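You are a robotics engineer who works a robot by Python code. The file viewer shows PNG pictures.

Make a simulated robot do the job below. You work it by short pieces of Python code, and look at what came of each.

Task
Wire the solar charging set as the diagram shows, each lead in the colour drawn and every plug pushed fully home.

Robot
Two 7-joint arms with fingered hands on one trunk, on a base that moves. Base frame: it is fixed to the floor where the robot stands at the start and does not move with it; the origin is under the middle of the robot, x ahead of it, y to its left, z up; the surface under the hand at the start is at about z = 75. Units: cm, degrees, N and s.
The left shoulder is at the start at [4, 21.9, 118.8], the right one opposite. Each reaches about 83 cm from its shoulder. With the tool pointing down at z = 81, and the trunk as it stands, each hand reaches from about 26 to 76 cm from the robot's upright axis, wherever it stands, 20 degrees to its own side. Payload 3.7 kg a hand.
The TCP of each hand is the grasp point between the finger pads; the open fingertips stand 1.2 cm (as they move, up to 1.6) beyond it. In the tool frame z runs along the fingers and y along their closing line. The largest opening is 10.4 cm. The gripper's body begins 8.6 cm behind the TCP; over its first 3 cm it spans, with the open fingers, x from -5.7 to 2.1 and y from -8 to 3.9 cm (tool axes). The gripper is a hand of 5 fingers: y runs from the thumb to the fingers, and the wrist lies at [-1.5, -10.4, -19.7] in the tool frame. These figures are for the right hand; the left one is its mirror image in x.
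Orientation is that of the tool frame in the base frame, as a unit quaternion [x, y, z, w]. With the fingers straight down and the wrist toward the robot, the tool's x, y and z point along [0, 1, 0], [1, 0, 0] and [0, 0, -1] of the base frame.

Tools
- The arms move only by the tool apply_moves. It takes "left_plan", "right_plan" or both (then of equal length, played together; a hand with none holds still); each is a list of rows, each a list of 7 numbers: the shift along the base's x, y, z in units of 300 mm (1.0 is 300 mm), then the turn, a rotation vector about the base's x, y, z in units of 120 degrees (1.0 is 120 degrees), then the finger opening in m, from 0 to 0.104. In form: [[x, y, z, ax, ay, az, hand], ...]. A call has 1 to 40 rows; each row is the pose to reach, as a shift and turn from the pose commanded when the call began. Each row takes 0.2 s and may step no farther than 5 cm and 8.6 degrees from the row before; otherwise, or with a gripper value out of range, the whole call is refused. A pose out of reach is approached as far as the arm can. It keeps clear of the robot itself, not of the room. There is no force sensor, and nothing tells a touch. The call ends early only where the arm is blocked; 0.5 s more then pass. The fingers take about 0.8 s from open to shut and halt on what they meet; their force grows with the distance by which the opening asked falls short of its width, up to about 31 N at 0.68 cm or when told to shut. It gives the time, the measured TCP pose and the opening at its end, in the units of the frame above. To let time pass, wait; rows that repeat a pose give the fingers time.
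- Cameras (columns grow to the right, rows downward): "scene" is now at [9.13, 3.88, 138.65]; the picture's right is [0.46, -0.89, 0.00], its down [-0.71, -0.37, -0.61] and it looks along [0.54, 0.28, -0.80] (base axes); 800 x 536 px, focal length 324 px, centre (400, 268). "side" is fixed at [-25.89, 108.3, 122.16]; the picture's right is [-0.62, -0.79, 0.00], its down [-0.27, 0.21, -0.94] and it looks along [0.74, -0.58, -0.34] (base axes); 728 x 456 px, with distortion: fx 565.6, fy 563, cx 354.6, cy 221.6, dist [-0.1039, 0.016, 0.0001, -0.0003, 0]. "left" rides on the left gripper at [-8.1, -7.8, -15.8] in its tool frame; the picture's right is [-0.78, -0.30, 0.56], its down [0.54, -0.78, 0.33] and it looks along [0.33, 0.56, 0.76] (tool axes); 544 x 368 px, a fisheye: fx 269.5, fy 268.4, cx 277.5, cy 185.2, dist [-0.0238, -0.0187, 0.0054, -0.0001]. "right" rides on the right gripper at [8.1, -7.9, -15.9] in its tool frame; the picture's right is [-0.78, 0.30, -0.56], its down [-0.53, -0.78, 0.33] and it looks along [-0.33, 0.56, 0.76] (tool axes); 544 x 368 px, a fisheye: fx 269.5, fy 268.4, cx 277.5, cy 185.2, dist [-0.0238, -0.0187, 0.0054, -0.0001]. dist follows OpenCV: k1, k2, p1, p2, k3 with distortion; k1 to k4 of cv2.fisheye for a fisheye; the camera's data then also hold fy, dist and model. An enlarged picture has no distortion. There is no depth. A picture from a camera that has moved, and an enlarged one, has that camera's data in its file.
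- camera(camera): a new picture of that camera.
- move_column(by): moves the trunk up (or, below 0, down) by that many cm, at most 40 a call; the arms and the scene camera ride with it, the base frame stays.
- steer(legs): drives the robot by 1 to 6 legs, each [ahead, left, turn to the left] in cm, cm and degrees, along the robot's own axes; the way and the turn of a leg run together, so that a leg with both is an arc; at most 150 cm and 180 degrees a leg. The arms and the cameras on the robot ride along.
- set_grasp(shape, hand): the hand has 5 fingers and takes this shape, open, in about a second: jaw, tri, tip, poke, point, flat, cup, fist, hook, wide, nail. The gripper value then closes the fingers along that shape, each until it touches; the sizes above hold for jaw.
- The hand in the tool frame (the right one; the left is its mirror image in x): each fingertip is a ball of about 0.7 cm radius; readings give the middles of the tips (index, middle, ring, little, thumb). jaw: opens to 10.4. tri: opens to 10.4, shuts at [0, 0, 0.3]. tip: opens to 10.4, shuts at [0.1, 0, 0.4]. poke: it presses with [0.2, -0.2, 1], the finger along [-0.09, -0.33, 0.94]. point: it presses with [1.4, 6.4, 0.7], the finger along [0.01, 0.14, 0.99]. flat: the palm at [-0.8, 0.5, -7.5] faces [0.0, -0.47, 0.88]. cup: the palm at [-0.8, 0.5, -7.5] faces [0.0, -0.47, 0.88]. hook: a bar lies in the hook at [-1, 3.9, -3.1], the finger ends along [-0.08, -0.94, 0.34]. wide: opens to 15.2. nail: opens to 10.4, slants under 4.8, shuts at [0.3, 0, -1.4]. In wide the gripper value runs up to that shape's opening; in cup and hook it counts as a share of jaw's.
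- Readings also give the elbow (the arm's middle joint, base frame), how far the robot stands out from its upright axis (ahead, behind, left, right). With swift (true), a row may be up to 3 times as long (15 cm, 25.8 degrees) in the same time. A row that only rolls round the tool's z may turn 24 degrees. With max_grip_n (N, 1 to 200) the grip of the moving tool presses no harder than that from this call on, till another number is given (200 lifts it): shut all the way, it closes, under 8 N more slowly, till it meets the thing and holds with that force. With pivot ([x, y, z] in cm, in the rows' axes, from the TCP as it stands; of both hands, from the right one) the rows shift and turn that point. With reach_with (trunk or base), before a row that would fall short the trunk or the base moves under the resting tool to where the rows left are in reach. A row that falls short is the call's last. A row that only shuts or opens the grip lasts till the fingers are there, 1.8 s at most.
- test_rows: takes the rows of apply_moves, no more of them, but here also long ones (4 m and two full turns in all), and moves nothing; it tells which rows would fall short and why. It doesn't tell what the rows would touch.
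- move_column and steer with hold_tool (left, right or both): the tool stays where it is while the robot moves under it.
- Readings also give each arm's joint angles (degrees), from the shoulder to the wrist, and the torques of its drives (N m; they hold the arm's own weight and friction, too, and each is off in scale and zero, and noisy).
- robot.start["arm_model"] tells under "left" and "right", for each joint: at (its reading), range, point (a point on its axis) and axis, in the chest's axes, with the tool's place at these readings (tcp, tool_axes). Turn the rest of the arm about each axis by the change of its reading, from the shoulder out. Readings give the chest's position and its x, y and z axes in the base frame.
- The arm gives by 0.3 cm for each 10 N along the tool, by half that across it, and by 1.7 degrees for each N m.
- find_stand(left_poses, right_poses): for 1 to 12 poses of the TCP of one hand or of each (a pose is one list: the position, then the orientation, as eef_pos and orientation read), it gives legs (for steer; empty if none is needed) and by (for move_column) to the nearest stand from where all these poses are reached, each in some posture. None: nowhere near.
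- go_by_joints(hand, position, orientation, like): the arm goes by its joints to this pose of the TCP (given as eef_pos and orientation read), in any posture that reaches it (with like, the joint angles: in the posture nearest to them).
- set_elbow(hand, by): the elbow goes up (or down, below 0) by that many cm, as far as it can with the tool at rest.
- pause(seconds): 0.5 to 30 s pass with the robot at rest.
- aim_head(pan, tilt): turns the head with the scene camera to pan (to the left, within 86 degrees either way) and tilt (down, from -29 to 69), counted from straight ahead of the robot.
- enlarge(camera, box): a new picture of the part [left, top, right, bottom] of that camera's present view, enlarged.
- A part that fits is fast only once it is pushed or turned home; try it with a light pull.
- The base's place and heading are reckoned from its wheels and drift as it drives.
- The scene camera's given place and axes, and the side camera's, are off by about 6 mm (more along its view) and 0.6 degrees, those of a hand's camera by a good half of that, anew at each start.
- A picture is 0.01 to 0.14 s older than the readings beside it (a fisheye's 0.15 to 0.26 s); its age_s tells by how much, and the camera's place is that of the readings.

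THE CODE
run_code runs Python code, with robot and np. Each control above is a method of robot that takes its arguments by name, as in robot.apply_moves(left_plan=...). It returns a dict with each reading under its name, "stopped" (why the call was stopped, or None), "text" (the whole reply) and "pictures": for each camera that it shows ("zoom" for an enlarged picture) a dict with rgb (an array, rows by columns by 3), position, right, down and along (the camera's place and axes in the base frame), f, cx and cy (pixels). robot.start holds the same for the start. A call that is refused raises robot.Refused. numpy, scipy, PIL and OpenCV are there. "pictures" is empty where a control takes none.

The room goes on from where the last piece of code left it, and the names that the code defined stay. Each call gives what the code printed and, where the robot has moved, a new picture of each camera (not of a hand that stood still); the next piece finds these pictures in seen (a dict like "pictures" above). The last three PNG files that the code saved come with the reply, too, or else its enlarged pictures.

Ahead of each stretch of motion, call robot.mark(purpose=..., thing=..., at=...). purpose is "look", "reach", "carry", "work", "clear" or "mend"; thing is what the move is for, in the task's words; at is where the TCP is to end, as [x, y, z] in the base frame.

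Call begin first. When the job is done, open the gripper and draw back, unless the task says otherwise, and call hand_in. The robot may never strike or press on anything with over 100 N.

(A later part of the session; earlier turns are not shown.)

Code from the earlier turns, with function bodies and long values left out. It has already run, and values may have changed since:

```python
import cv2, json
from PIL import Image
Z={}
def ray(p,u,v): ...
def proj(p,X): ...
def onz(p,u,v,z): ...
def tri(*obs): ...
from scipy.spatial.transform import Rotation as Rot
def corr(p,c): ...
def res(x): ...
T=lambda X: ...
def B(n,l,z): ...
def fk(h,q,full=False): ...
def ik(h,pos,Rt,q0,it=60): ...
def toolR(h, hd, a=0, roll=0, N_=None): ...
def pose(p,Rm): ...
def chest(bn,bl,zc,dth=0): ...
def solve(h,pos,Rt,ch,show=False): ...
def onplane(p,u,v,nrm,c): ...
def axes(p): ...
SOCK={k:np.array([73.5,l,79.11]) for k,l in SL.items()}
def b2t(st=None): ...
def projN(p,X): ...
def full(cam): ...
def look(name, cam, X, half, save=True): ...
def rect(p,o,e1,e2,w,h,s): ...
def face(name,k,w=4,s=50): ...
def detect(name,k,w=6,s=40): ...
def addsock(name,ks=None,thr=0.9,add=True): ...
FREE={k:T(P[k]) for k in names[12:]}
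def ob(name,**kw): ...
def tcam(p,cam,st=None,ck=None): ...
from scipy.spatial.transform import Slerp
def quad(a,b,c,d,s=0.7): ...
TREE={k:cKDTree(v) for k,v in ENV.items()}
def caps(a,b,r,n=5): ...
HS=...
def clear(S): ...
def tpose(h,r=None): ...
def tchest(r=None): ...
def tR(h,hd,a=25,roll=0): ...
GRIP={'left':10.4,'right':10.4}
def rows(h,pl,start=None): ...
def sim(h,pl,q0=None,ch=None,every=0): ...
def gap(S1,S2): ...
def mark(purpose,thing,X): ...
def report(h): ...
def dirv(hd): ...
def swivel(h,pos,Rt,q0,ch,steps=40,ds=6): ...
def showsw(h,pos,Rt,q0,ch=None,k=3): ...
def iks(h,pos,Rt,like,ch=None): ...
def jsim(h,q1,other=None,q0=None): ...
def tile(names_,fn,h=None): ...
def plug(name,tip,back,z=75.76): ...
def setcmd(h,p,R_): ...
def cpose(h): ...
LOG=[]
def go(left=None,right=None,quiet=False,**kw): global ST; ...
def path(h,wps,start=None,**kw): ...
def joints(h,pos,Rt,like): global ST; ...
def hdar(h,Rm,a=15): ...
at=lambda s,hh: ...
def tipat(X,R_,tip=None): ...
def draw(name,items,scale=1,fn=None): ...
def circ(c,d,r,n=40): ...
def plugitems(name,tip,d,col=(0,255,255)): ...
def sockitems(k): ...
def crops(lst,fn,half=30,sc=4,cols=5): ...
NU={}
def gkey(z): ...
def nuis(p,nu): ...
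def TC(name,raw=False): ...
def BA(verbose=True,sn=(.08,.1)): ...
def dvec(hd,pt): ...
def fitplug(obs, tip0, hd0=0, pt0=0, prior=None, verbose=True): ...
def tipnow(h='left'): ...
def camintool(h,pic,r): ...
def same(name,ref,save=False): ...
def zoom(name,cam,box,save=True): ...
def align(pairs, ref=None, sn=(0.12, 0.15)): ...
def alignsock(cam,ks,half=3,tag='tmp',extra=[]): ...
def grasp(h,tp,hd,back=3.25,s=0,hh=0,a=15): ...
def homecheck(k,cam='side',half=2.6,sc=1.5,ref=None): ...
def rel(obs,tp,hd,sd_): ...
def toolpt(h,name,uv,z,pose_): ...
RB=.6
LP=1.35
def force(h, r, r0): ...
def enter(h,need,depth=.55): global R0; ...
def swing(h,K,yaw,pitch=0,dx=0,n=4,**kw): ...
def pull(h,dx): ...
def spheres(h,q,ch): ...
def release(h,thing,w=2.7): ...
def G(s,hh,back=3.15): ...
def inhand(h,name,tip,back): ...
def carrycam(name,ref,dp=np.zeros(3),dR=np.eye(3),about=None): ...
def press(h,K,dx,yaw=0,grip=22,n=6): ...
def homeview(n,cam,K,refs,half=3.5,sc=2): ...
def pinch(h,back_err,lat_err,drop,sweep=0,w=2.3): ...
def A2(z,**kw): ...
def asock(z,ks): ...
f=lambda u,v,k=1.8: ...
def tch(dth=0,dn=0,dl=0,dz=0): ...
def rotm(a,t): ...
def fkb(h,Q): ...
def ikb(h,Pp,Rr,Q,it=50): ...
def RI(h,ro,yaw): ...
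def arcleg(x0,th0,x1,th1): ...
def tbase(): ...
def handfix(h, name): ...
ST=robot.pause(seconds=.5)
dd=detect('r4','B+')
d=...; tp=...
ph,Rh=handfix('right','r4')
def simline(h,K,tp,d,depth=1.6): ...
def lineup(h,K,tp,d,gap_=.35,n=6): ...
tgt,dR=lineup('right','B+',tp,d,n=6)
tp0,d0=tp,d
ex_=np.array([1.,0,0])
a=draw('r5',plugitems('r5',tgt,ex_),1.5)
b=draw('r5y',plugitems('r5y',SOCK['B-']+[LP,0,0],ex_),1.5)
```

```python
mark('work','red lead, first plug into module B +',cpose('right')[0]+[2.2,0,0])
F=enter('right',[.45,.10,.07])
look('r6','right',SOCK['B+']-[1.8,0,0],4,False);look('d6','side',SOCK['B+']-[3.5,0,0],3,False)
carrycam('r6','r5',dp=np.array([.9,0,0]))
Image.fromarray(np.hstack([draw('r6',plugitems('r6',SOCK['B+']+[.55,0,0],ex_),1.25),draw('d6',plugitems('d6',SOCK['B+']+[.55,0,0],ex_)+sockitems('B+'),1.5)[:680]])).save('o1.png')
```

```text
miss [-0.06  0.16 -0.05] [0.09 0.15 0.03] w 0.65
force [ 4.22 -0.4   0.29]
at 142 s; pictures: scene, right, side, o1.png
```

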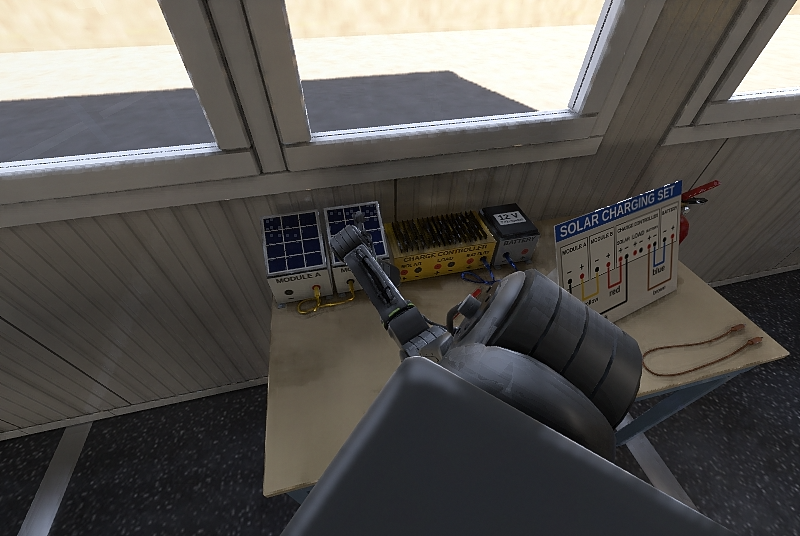

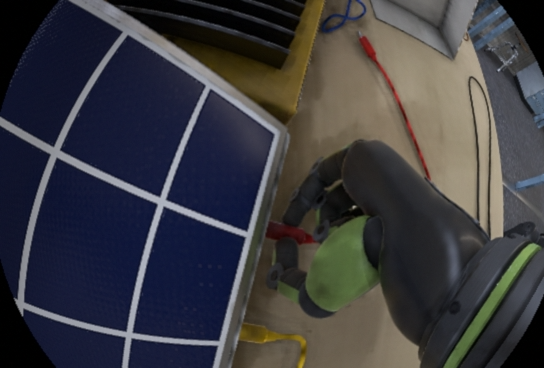

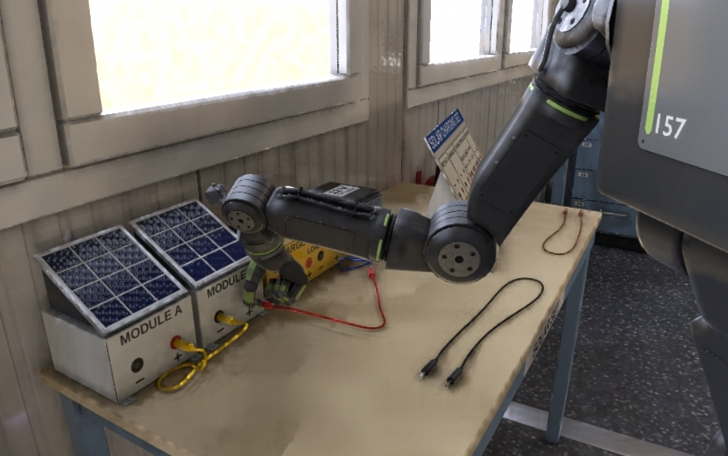

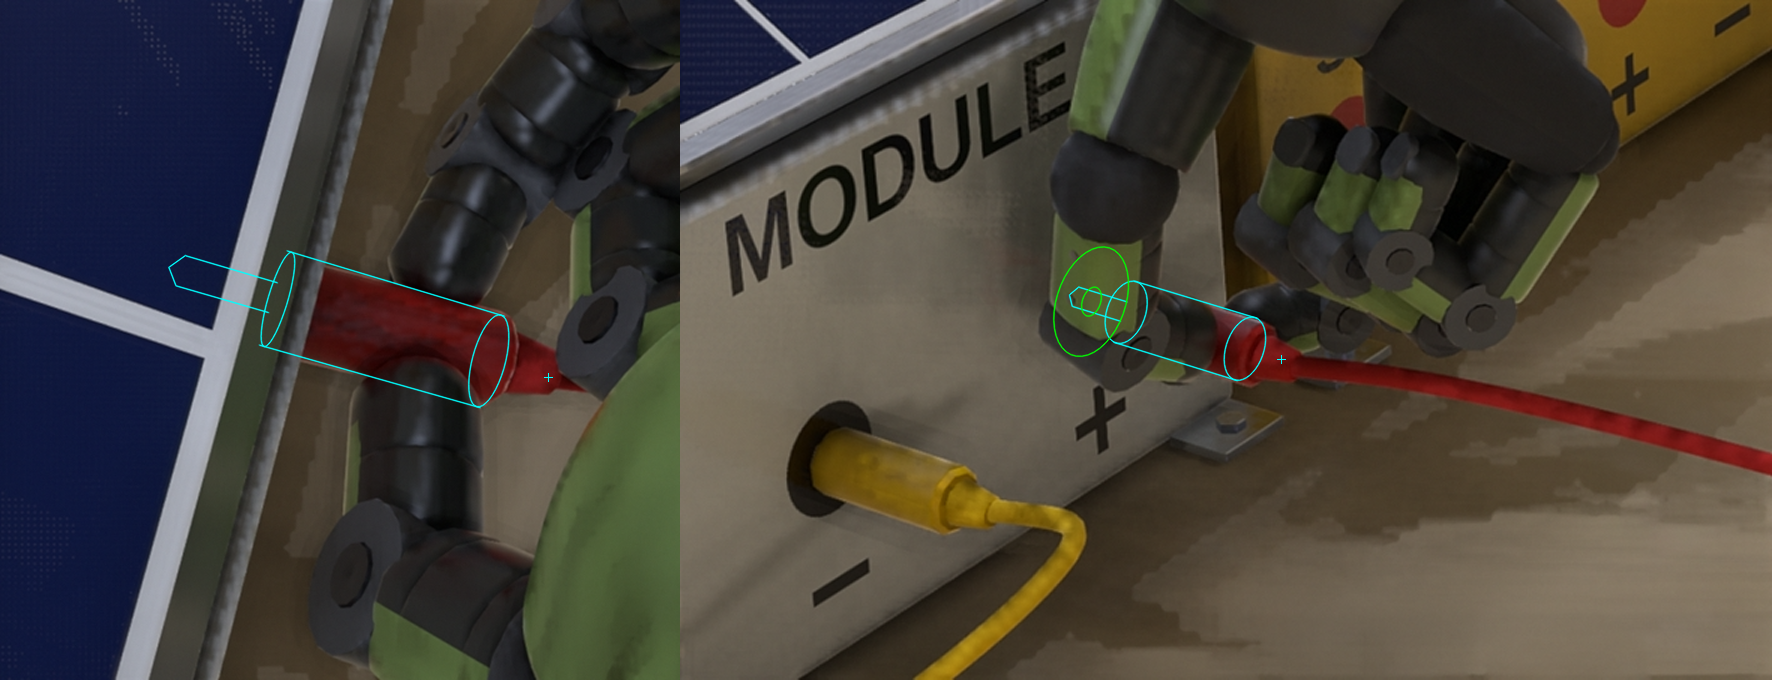

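```python
F=press('right','B+',1.35,yaw=-4)
def hv(n,K,half=3):
    look(n,'side',SOCK[K]-[3.0,0,0],half,False)
    return draw(n,plugitems(n,SOCK[K]+[LP,0,0],ex_)+sockitems(K)[:1],1.5)
a=hv('d7','B+');look('r7','right',SOCK['B+']-[1.8,0,0],4,False)
Image.fromarray(np.hstack([cv2.resize(Z['r7']['rgb'],(680,680)),a[:680]])).save('o1.png')
```

```text
miss [-0.65  0.19  0.02] [ 0.22  0.34 -0.12] w 0.49
force [16.21  0.68 -1.  ] [0.48, 0.84, -1.25] [-0.04, -1.12, -1.64]
at 143 s; pictures: scene, right, side, o1.png
```

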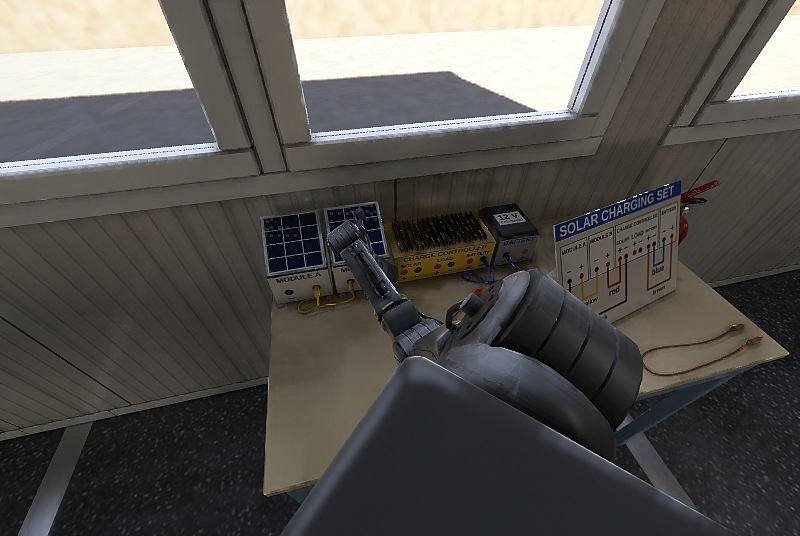

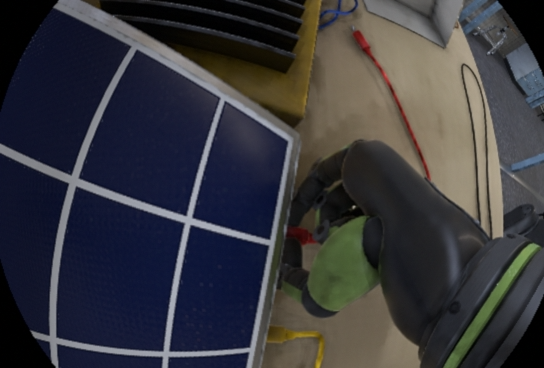

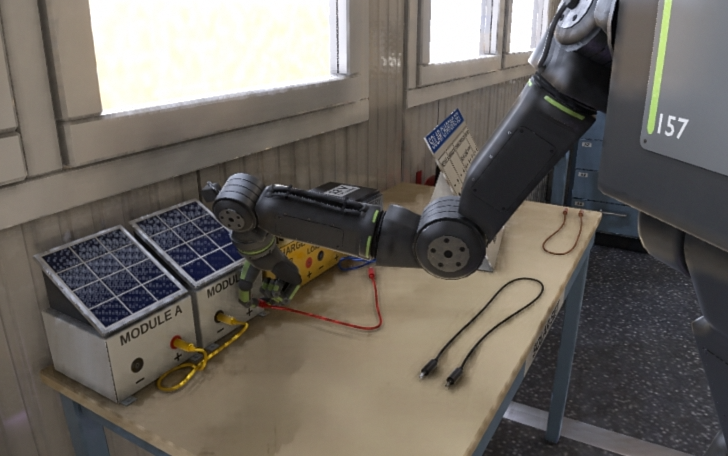

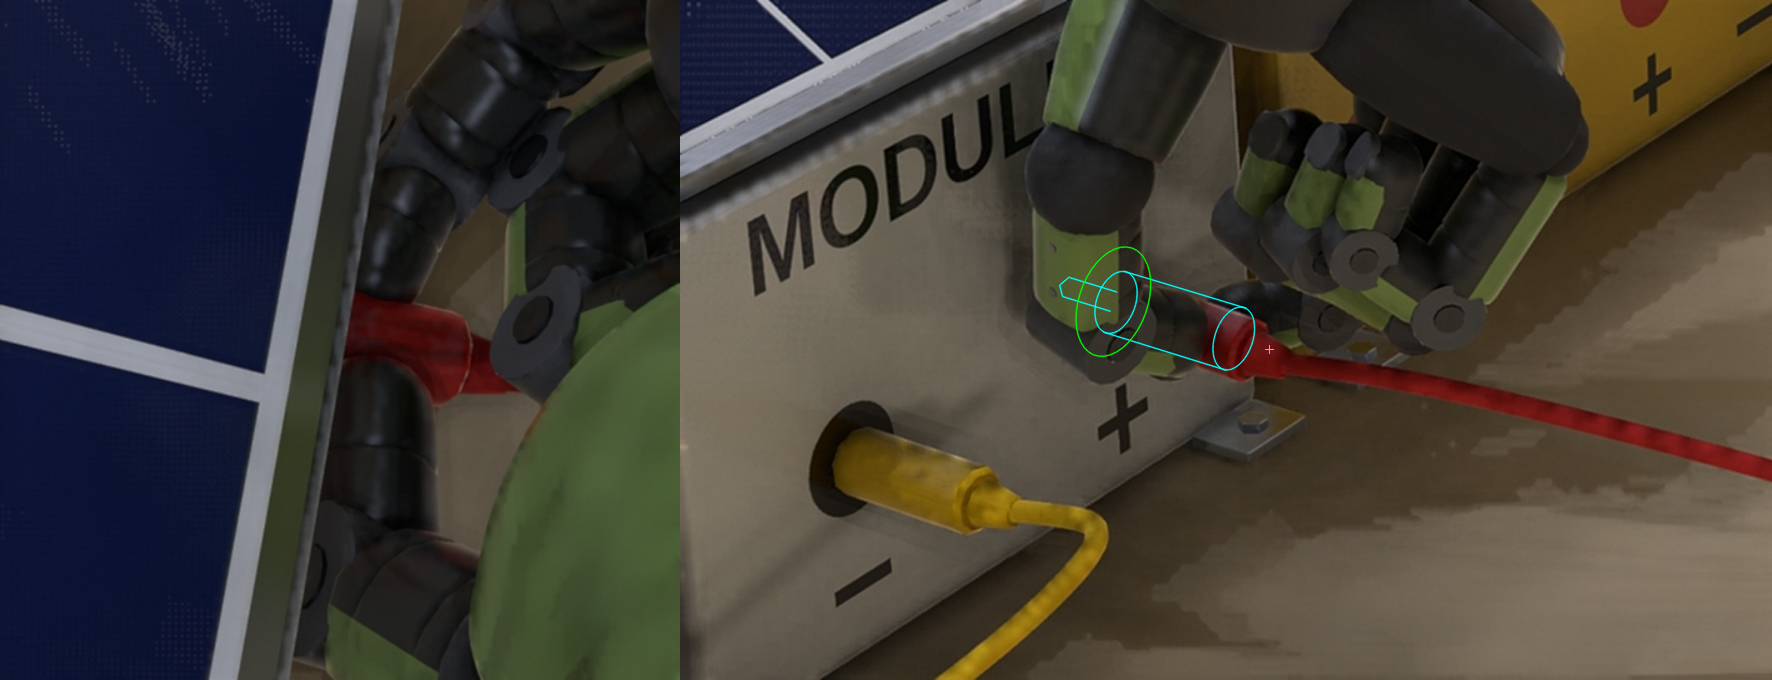

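```python
look('r7y','right',SOCK['B-']-[3,0,0],3,False);look('r7p','right',SOCK['B+']-[3,0,0],2.5,False)
a=draw('r7p',plugitems('r7p',SOCK['B+']+[LP,0,0],ex_),1.5);b=draw('r7y',plugitems('r7y',SOCK['B-']+[LP,0,0],ex_),1.5)
Image.fromarray(np.hstack([a,b])).save('o1.png')
im=draw('d7',plugitems('d7',SOCK['B+']+[LP,0,0],ex_),4)[560:1160,850:1850];Image.fromarray(im).save('o2.png')
S=spheres('right',ST['right_joint angles'],tchest());print(S[[6,7,18,19,20,21,22]],HS[[6,7,18,19,20]])
print([(r_['t'],r_['right_fingertips'][0],r_['right_fingertips'][4],r_['left_fingertips'][0],r_['left_fingertips'][4]) for r_ in LOG if min(r_['right_width'],r_['left_width'])<.62])
```

```text
[[70.2  44.99 86.12  1.5 ]
 [70.02 43.13 84.35  1.5 ]
 [70.54 49.14 85.24  1.6 ]
 [71.06 49.55 83.36  1.6 ]
 [71.58 49.95 81.47  1.6 ]
 [69.67 42.87 83.66  1.1 ]
 [70.09 43.27 81.48  1.1 ]] [[ 1.    0.25 -8.75  1.5 ]
 [ 1.    2.5  -7.5   1.5 ]
 [ 0.   -3.5  -7.    1.6 ]
 [ 0.   -3.5  -5.    1.6 ]
 [ 0.   -3.5  -3.    1.6 ]]
[(39.3, [0.0, 2.4, 0.34], [0.02, -2.57, 0.33], [-0.37, 0.78, -1.32], [0.0, -1.24, -1.56]), (40.3, [0.0, 2.4, 0.34], [0.02, -2.57, 0.33], [-0.38, 0.9, -1.32], [-0.14, -1.22, -1.64]), (41.2, [0.0, 2.4, 0.34], [0.02, -2.57, 0.33], [-0.38, 0.9, -1.32], [-0.21, -1.2, -1.54]), (41.8, [0.0, 2.4, 0.34], [0.02, -2.57, 0.33], [-0.42, 0.84, -1.29], [-0.28, -1.26, -1.46]), (52.1, [0.0, 2.4, 0.34], [0.02, -2.57, 0.33], [-0.41, 0.9, -1.29], [-0.31, -1.25, -1.55]), (56.9, [0.0, 2.4, 0.34], [0.02, -2.57, 0.33], [-0.41, 0.9, -1.29], [-0.31, -1.25, -1.55]), (58.7, [0.0, 2.4, 0.34], [0.02, -2.57, 0.33], [-0.41, 0.9, -1.29], [-0.21, -1.34, -1.52]), (60.0, [0.0, 2.4, 0.34], [0.02, -2.57, 0.33], [-0.43, 0.75, -1.25], [-0.21, -1.34, -1.52]), (61.5, [0.0, 2.4, 0.34], [0.02, -2.57, 0.33], [-0.38, 0.81, -1.34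], [0.17, -1.25, -1.54]), (62.5, [0.0, 2.4, 0.34], [0.02, -2.57, 0.33], [-0.38, 0.81, -1.34], [0.17, -1.25, -1.54]), (63.3, [0.0, 2.4, 0.34], [0.02, -2.57, 0.33], [-0.38, 0.81, -1.34], [0.17, -1.25, -1.54]), (64.4, [0.0, 2.4, 0.34], [0.02, -2.57, 0.33], [-0.39, 0.75, -1.27], [-0.02, -1.17, -1.49]), (90.3, [0.44, 0.85, -1.4], [0.35, -1.34, -1.49], [-0.23, 2.15, -1.39], [-0.27, -2.1, -1.51]), (91.3, [0.44, 0.85, -1.4], [0.35, -1.34, -1.49], [-0.23, 2.15, -1.39], [-0.27, -2.1, -1.51]), (92.4, [0.41, 0.93, -1.29], [0.23, -1.17, -1.45], [-0.23, 2.15, -1.39], [-0.27, -2.1, -1.51]), (94.1, [0.41, 0.93, -1.29], [-0.04, -1.19, -1.59], [-0.23, 2.15, -1.39], [-0.27, -2.1, -1.51]), (95.3, [0.41, 0.93, -1.29], [-0.15, -1.12, -1.65], [-0.23, 2.15, -1.39], [-0.27, -2.1, -1.51]), (96.1, [0.37, 0.82, -1.26], [-0.03, -1.17, -1.52], [-0.23, 2.15, -1.39], [-0.27, -2.1, -1.51]), (110.5, [0.41, 0.96, -1.35], [0.31, -1.3, -1.57], [-0.23, 2.15, -1.39], [-0.27, -2.1, -1.51]), (111.7, [0.41, 0.96, -1.35], [0.31, -1.3, -1.57], [-0.23, 2.15, -1.39], [-0.27, -2.1, -1.51]), (114.7, [0.42, 0.79, -1.35], [-0.03, -1.16, -1.56], [-0.23, 2.15, -1.39], [-0.27, -2.1, -1.51]), (115.8, [0.42, 0.79, -1.35], [-0.03, -1.16, -1.56], [-0.23, 2.15, -1.39], [-0.27, -2.1, -1.51]), (116.6, [0.42, 0.79, -1.35], [0.3, -1.18, -1.48], [-0.23, 2.15, -1.39], [-0.27, -2.1, -1.51]), (117.0, [0.42, 0.79, -1.35], [0.31, -1.22, -1.57], [-0.23, 2.15, -1.39], [-0.27, -2.1, -1.51]), (143.4, [0.48, 0.84, -1.25], [-0.04, -1.12, -1.64], [-0.23, 2.15, -1.39], [-0.27, -2.1, -1.51])]
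at 143 s; pictures: o1.png, o2.png
```

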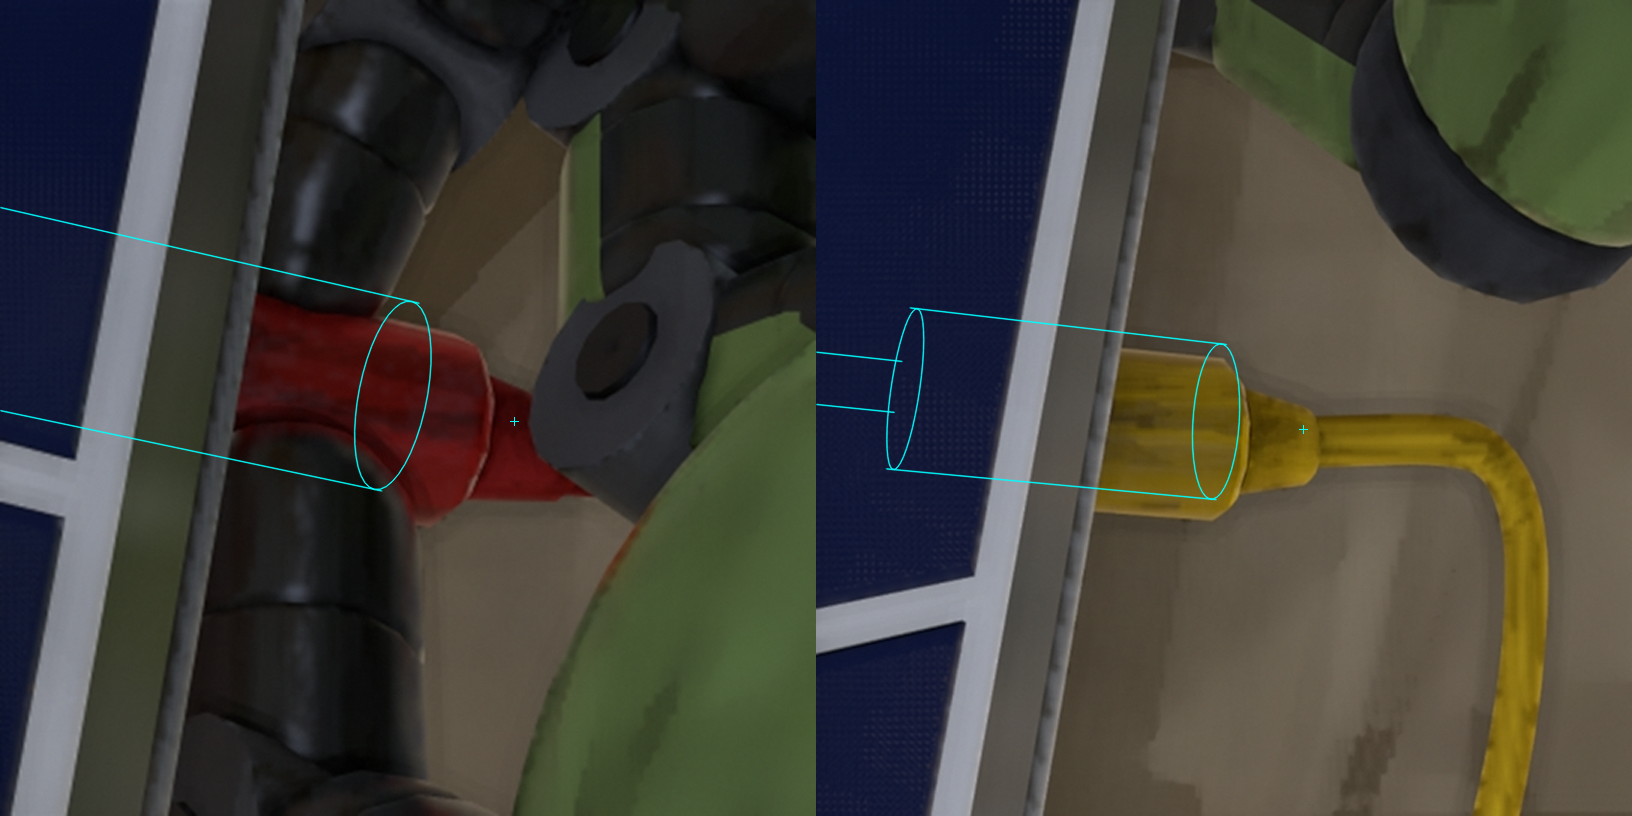

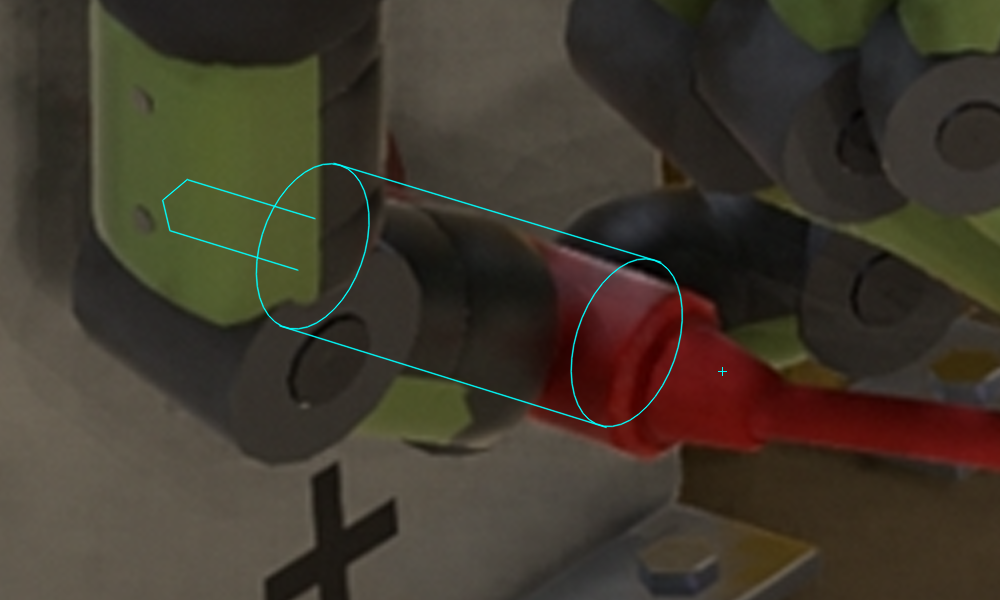

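```python
swing('right','B+',0,pitch=-2.2,dx=.5,n=4,max_grip_n=24)
look('d8','side',SOCK['B+']-[3,0,0],3,False)
im=draw('d8',plugitems('d8',SOCK['B+']+[LP,0,0],ex_),4)[560:1160,850:1850];Image.fromarray(im).save('o2.png')
```

```text
shift [0.45 0.   0.08]
  miss [-0.61  0.33 -0.03] [-0.14  0.18  0.02] w 0.5
force [17.46  0.22  0.65] [0.48, 0.84, -1.25] [-0.05, -1.22, -1.67]
at 144 s; pictures: scene, side, o2.png
```

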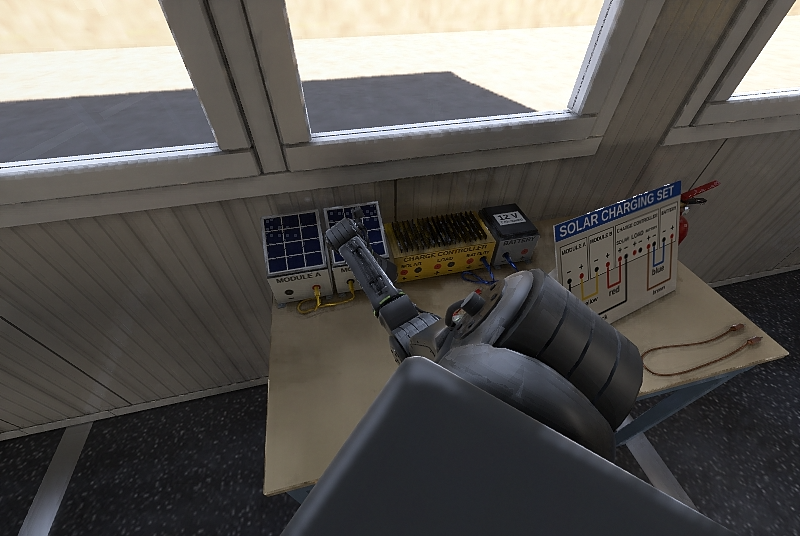

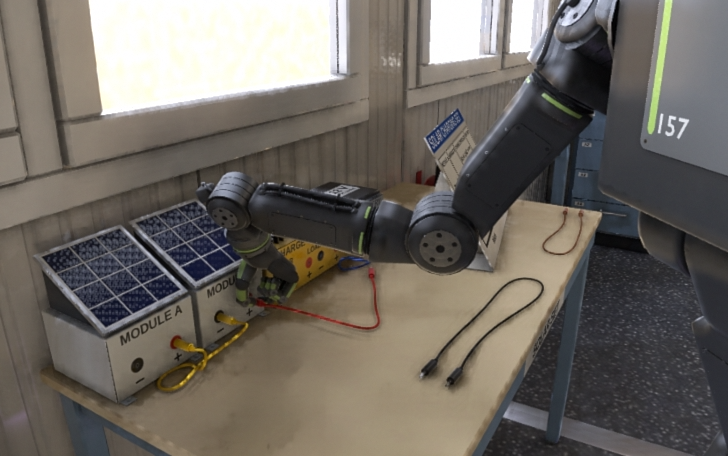

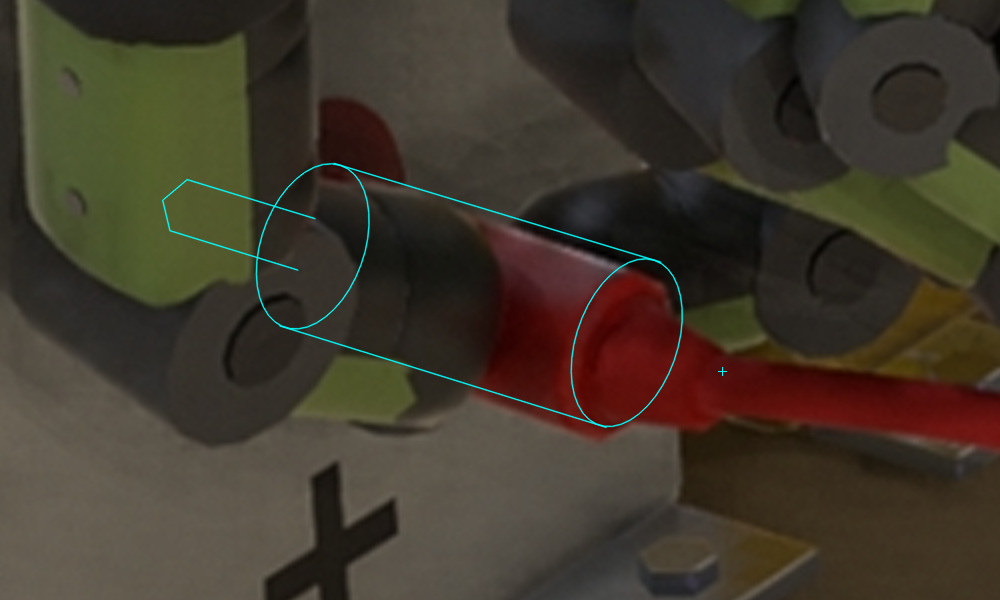

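```python
F=press('right','B+',.2,0,24,n=2)
look('d9','side',SOCK['B+']-[3,0,0],3,False)
im=draw('d9',plugitems('d9',SOCK['B+']+[LP,0,0],ex_),4)[560:1160,850:1850];Image.fromarray(im).save('o2.png')
```

```text
miss [-0.73  0.21  0.01] [0.07 0.48 0.07] w 0.48
force [19.02 -0.95 -0.43] [0.37, 0.84, -1.42] [-0.19, -1.12, -1.69]
at 145 s; pictures: scene, side, o2.png
```

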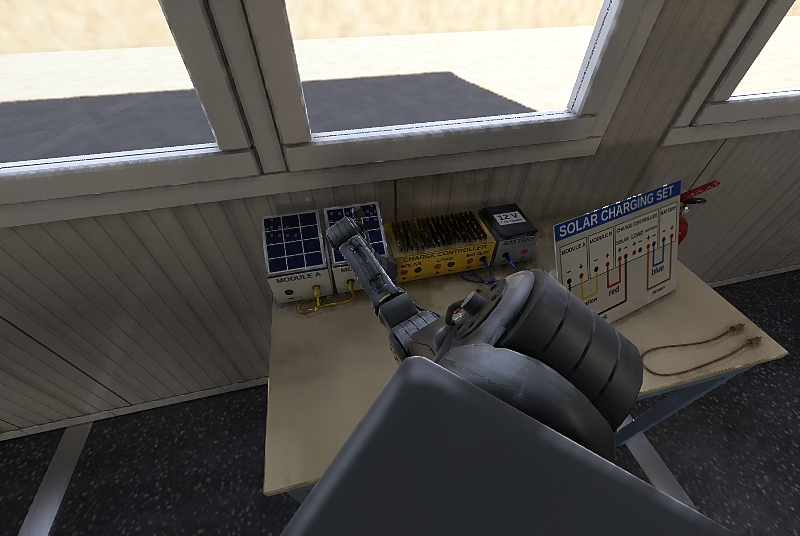

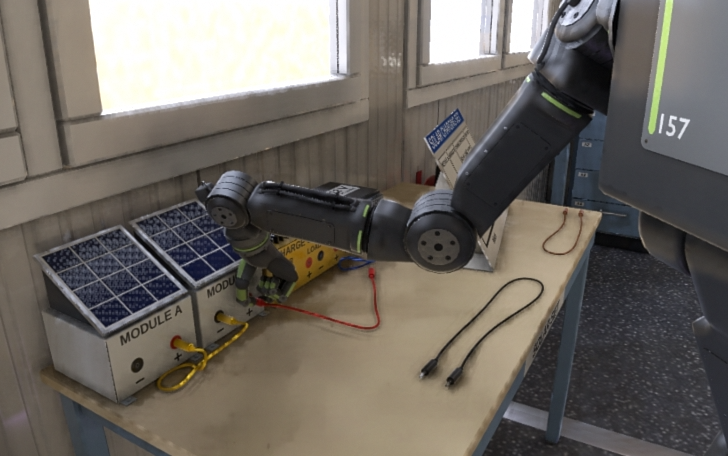

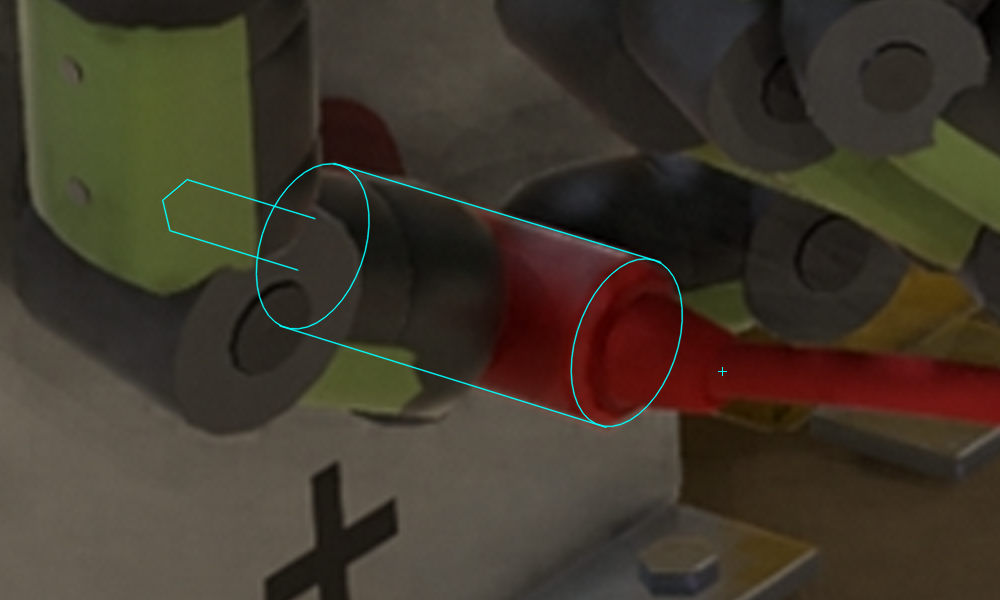

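```python
F=pull('right',1.25)
look('d10','side',SOCK['B+']-[3,0,0],3,False)
im=draw('d10',plugitems('d10',SOCK['B+']+[LP,0,0],ex_),4)[560:1160,850:1850];Image.fromarray(im).save('o2.png')
look('d10r','side',[60,22,76],8);look('r10r','right',[61,22,76],7)
```

```text
miss [0.4  0.18 0.08] [ 0.21 -0.2   0.26] w 0.46
force [-6.8  -0.89  3.01]
at 146 s; pictures: scene, side, o2.png, d10r.png, r10r.png
```

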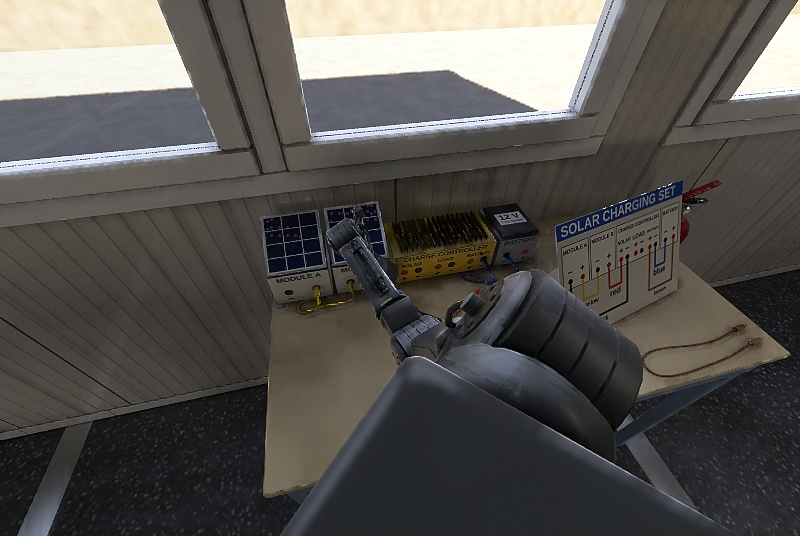

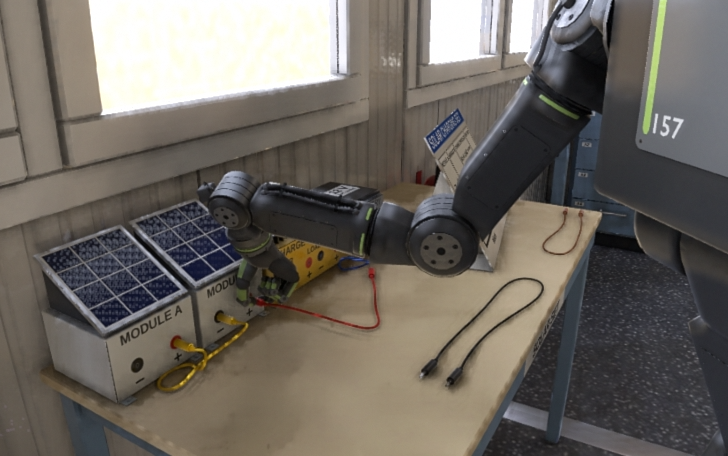

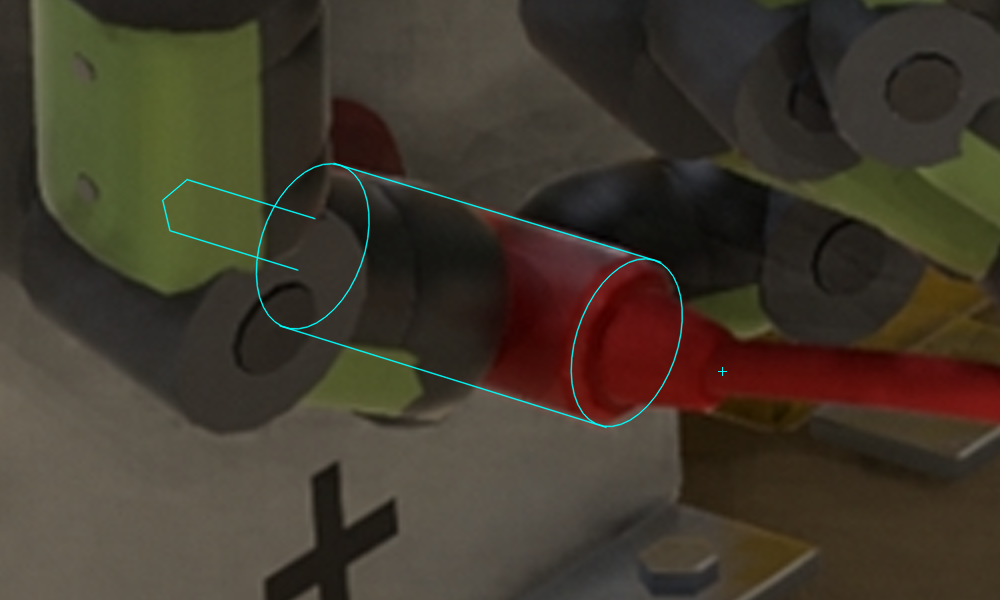

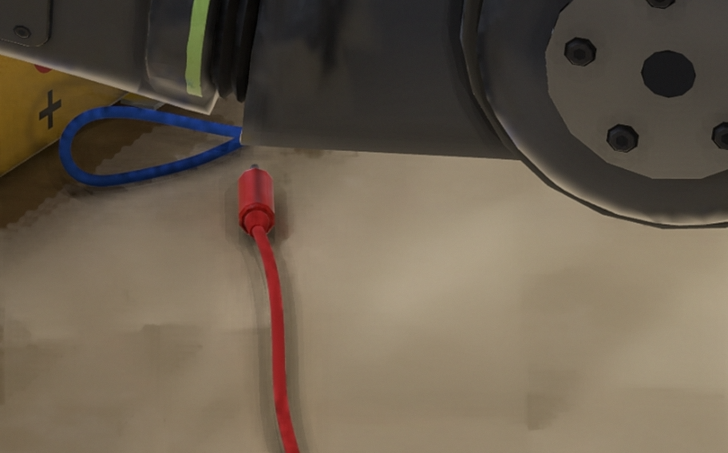

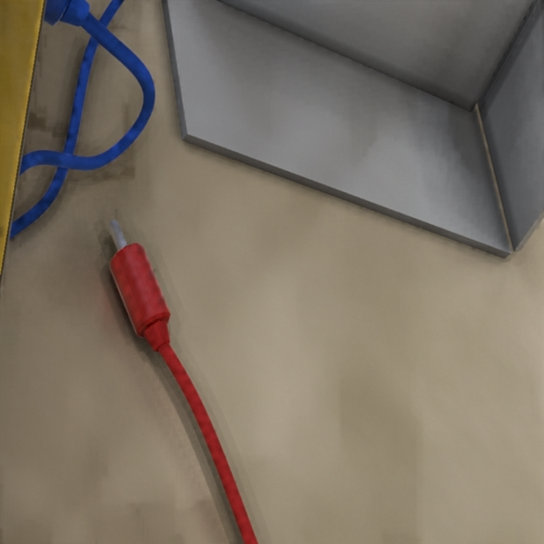

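```python
ta,ha=plug('r10r',(114,221),(163,347));tb,hb=plug('d10r',(254,164),(259,232))
print(tri((TC('r10r'),114,221),(TC('d10r'),254,164)),tri((TC('r10r'),163,347),(TC('d10r'),259,232)))
z_=zoom('sfull','side',[240,200,480,350],False)
print([onz(TC('r10r'),u,v,75.35).round(1) for u,v in((200,420),(250,540),(20,232),(150,100),(100,160),(186,137),(510,255))])
pf=TC('sfull');Image.fromarray(z_['rgb']).save('t1.png')
t2=ta.copy();h2=ha
pg,Rg=grasp('right',t2,h2,back=3.3,s=0,hh=1.6)
p0,R0_=cpose('right')
pl=path('right',[(p0+[-2.5,-.5,3.5],R0_,2.7),((p0+pg)/2+[-3,0,6],tR('right',-35,15),2.6),(pg+[0,0,2.5],Rg,2.5),(pg,Rg,2.5)])
q,S=sim('right',pl,every=3)
```

```text
plug r10r [65.65 18.76 75.76] len 5.24 hd -60.7
plug d10r [65.93 18.87 75.76] len 5.43 hd -58.9
(array([65.78, 19.1 , 75.93]), [0.05, 0.05]) (array([63.14, 23.45, 75.78]), [0.05, 0.05])
[array([60.9, 25.3, 75.4]), array([58.4, 29.4, 75.4]), array([69.1, 20.9, 75.4]), array([64.4, 11. , 75.4]), array([66.3, 15.6, 75.4]), array([62.5, 11.9, 75.4]), array([43.8,  7.6, 75.4])]
right 0 True [  21.   17.   21.   79.  -18. -109.  121.] elbow [40. 44. 95.]
right 1 False [  20.   15.   23.   85.  -21. -113.  118.] elbow [38. 44. 95.]
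right 2 False [  22.    8.   31.   87.  -36. -113.  113.] elbow [37. 48. 95.]
right 3 True [  22.    6.   36.   88.  -43. -113.  112.] elbow [37. 48. 94.]
right 6 True [  21.   11.   47.   84.  -50. -113.  115.] elbow [38. 46. 95.]
right 9 True [  23.   21.   59.   66.  -48. -108.  128.] elbow [42. 41. 97.]
right 11 True [  24.   22.   61.   59.  -47. -104.  133.] elbow [42. 41. 97.]
{'stand': (13.5, 7, 9), 'dev': (1.3, 20, 0), 'wall': (4.7, 25, 0), 'table': (2.0, 20, 11)}
at 146 s; pictures: t1.png
```

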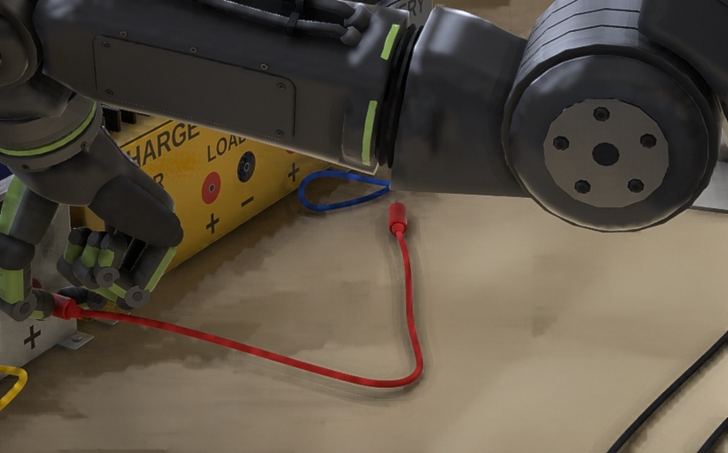

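```python
def Rp(h,yaw,roll=0,pitch=0):
    return Rot.from_euler('z',yaw,degrees=True).as_matrix()@Rot.from_euler('y',-pitch,degrees=True).as_matrix()@Rot.from_euler('x',roll,degrees=True).as_matrix()@tR(h,0,15)
def soft(pl,start=None,fr=(.55,.88,1)):
    # stretch the last row into a soft landing
    a=pl[-2] if len(pl)>1 else start;b=pl[-1];s_=Slerp([0,1],Rot.from_matrix([a[1],b[1]]))
    return pl[:-1]+[(a[0]+(b[0]-a[0])*t,s_(t).as_matrix(),b[2]) for t in fr]
t2=np.array([65.75,19.0,75.76]);h2=-59.5
pg,Rg=grasp('right',t2,h2,back=3.3,s=0,hh=1.6)
p0,R0_=cpose('right');print(p0,hdar('right',R0_),pg)
pr=p0+[.35,0,0]
rel_=[(pr,R0_,1.6),(pr,R0_,2.3),(pr,R0_,2.7)]
GRIP['right']=2.7
pl=path('right',[(pr+[-1.3,-.6,3.2],Rp('right',-8,13,2),2.7),(np.array([66.5,38,82.5]),Rp('right',-12,6,6),2.6),(np.array([64.5,27,80.5]),Rp('right',-38,1,3),2.5),(pg+[0,.3,1.5],Rp('right',-57),2.5),(pg,Rg,2.5)],start=(pr,R0_))
pl=soft(pl,fr=(.8,1));print(len(pl))
q,S=sim('right',pl,every=1)
GRIP['right']=0
pp=pg-[0,0,1.6]
TIPr=np.array([3.38,-.7,-.4]);Rm_=RI('right',15,-4);pm=tipat(SOCK['S+']+[-3.2,0,.1],Rm_,TIPr)
pl2=path('right',[(pp+[0,.6,3],Rp('right',-55,1,2),0),(np.array([65.5,30,80]),Rp('right',-25,8,3),0),(pm,Rm_,0)],start=(pp,Rg))
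q2,S=sim('right',pl2,q,every=2)
Rf=Rp('right',-13,15,-3)
q3,S=sim('right',path('right',[(tipat(SOCK['S+']+[1.35,0,0],Rf,TIPr),Rf,0)],start=(pm,Rm_)),q2)
```

```text
[71.57 47.3  77.83] (-12.4, -4.7) [64.05 21.72 75.84]
14
right 0 True [  20.   17.   20.   80.  -19. -106.  121.] elbow [39. 44. 95.]
right 1 True [  15.   17.   19.   88.  -20. -107.  120.] elbow [38. 42. 94.]
right 2 True [  11.   17.   20.   93.  -21. -109.  120.] elbow [36. 41. 94.]
right 3 True [   6.   18.   22.   98.  -22. -110.  120.] elbow [35. 38. 93.]
right 4 True [   3.   19.   25.   99.  -22. -110.  120.] elbow [34. 37. 93.]
right 5 True [   3.   20.   28.   97.  -23. -112.  122.] elbow [34. 37. 93.]
right 6 True [   4.   20.   32.   94.  -25. -113.  123.] elbow [34. 37. 94.]
right 7 True [   6.   20.   36.   89.  -28. -113.  124.] elbow [35. 37. 94.]
right 8 True [   8.   20.   40.   84.  -30. -113.  126.] elbow [36. 38. 94.]
right 9 True [  10.   22.   43.   78.  -31. -113.  129.] elbow [38. 38. 95.]
right 10 True [  13.   24.   46.   70.  -31. -112.  133.] elbow [39. 37. 96.]
right 11 True [  15.   26.   48.   63.  -31. -111.  137.] elbow [40. 38. 96.]
right 12 True [  16.   26.   48.   60.  -31. -109.  139.] elbow [41. 38. 97.]
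right 13 True [  16.   26.   48.   59.  -31. -109.  139.] elbow [41. 38. 97.]
{'stand': (14.4, 7, 10), 'dev': (0.7, 20, 0), 'wall': (5.0, 25, 0), 'table': (2.0, 20, 13)}
right 0 True [  14.   25.   48.   64.  -31. -109.  138.] elbow [40. 38. 96.]
right 2 True [   9.   21.   45.   79.  -29. -110.  129.] elbow [37. 37. 94.]
right 4 True [   6.   18.   42.   89.  -26. -108.  122.] elbow [35. 38. 94.]
right 6 True [   4.   16.   38.   94.  -23. -105.  116.] elbow [33. 38. 93.]
right 8 True [   4.   15.   35.   95.  -18. -102.  110.] elbow [33. 38. 93.]
right 10 True [   5.   15.   32.   93.  -16. -100.  107.] elbow [33. 39. 93.]
{'stand': (14.5, 7, 1), 'dev': (3.8, 1, 0), 'wall': (7.8, 25, 0), 'table': (2.5, 20, 0)}
right 3 True [  17.   18.   32.   78.  -19. -100.  113.] elbow [39. 42. 95.]
{'stand': (26.5, 4, 0), 'dev': (0.3, 20, 3), 'wall': (4.0, 25, 3), 'table': (3.3, 23, 0)}
at 146 s; pictures: none, as the robot has not moved
```

```python
pr=p0+[.2,0,0]
rel_=[(pr,R0_,1.6),(pr,R0_,2.3),(pr,R0_,2.7)]
GRIP['right']=2.7
pg2=pg+[0,0,.0]
pl=path('right',[(pr+[-1.2,-.6,3.2],Rp('right',-9,13,2),2.7),(np.array([66.5,38,83]),Rp('right',-16,5,11),2.6),(np.array([64.5,27,81]),Rp('right',-42,0,8),2.5),(pg+[0,.3,1.7],Rp('right',-57,-1,1),2.5),(pg,Rg,2.5)],start=(pr,R0_))
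pl=soft(pl,fr=(.85,1));print(len(pl))
q,S=sim('right',pl,every=2)
GRIP['right']=0
mark('clear','red lead, first plug',pr+[-1.2,-.6,3.2])
go(right=rel_+pl[:2],quiet=True)
mark('reach','red lead, second plug',pg-[0,0,1.55])
go(right=pl[2:])
look('r11','right',t2-2.5*dirv(h2)+[0,0,.8],4.5);look('d11','side',t2-3*dirv(h2)+[0,0,1.5],5)
Image.fromarray(hv('d11h','B+')).save('o1.png')
```

```text
14
right 0 True [  20.   17.   20.   80.  -19. -106.  121.] elbow [39. 44. 95.]
right 2 True [  11.   17.   19.   94.  -24. -109.  123.] elbow [36. 41. 94.]
right 4 True [   3.   18.   23.  100.  -27. -110.  126.] elbow [33. 38. 93.]
right 6 True [   5.   18.   30.   94.  -30. -113.  128.] elbow [34. 38. 93.]
right 8 True [   9.   19.   38.   85.  -35. -113.  131.] elbow [36. 39. 94.]
right 10 True [  14.   24.   46.   70.  -33. -112.  134.] elbow [39. 38. 96.]
right 12 True [  16.   26.   49.   60.  -32. -109.  138.] elbow [41. 38. 97.]
right 13 True [  17.   26.   49.   59.  -32. -109.  139.] elbow [41. 38. 97.]
{'stand': (14.4, 7, 10), 'dev': (0.8, 20, 0), 'wall': (5.1, 25, 0), 'table': (2.0, 20, 13)}
  miss [-0.22  0.22  0.14] [0.03 0.06 0.23] w 2.77
right t 150.7 tcp [64.27 21.74 75.75] hd,pitch (-59.6, -0.1) w 2.5 q [24.8, 22.2, 61.9, 57.3, -49.0, -101.9, 132.0] elbow [42. 42. 97.] tips [0.23, 2.0, -1.43] [0.31, -2.01, -1.49] chest [  5.43  55.88 123.06] {'stand': (14.9, 7), 'dev': (2.7, 30), 'wall': (7.3, 25), 'table': (1.9, 20)}
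  miss [ 0.22  0.02 -0.1 ] [ 0.2  -0.07 -0.11] w 2.5
at 151 s; pictures: scene, right, side, r11.png, d11.png, o1.png
```

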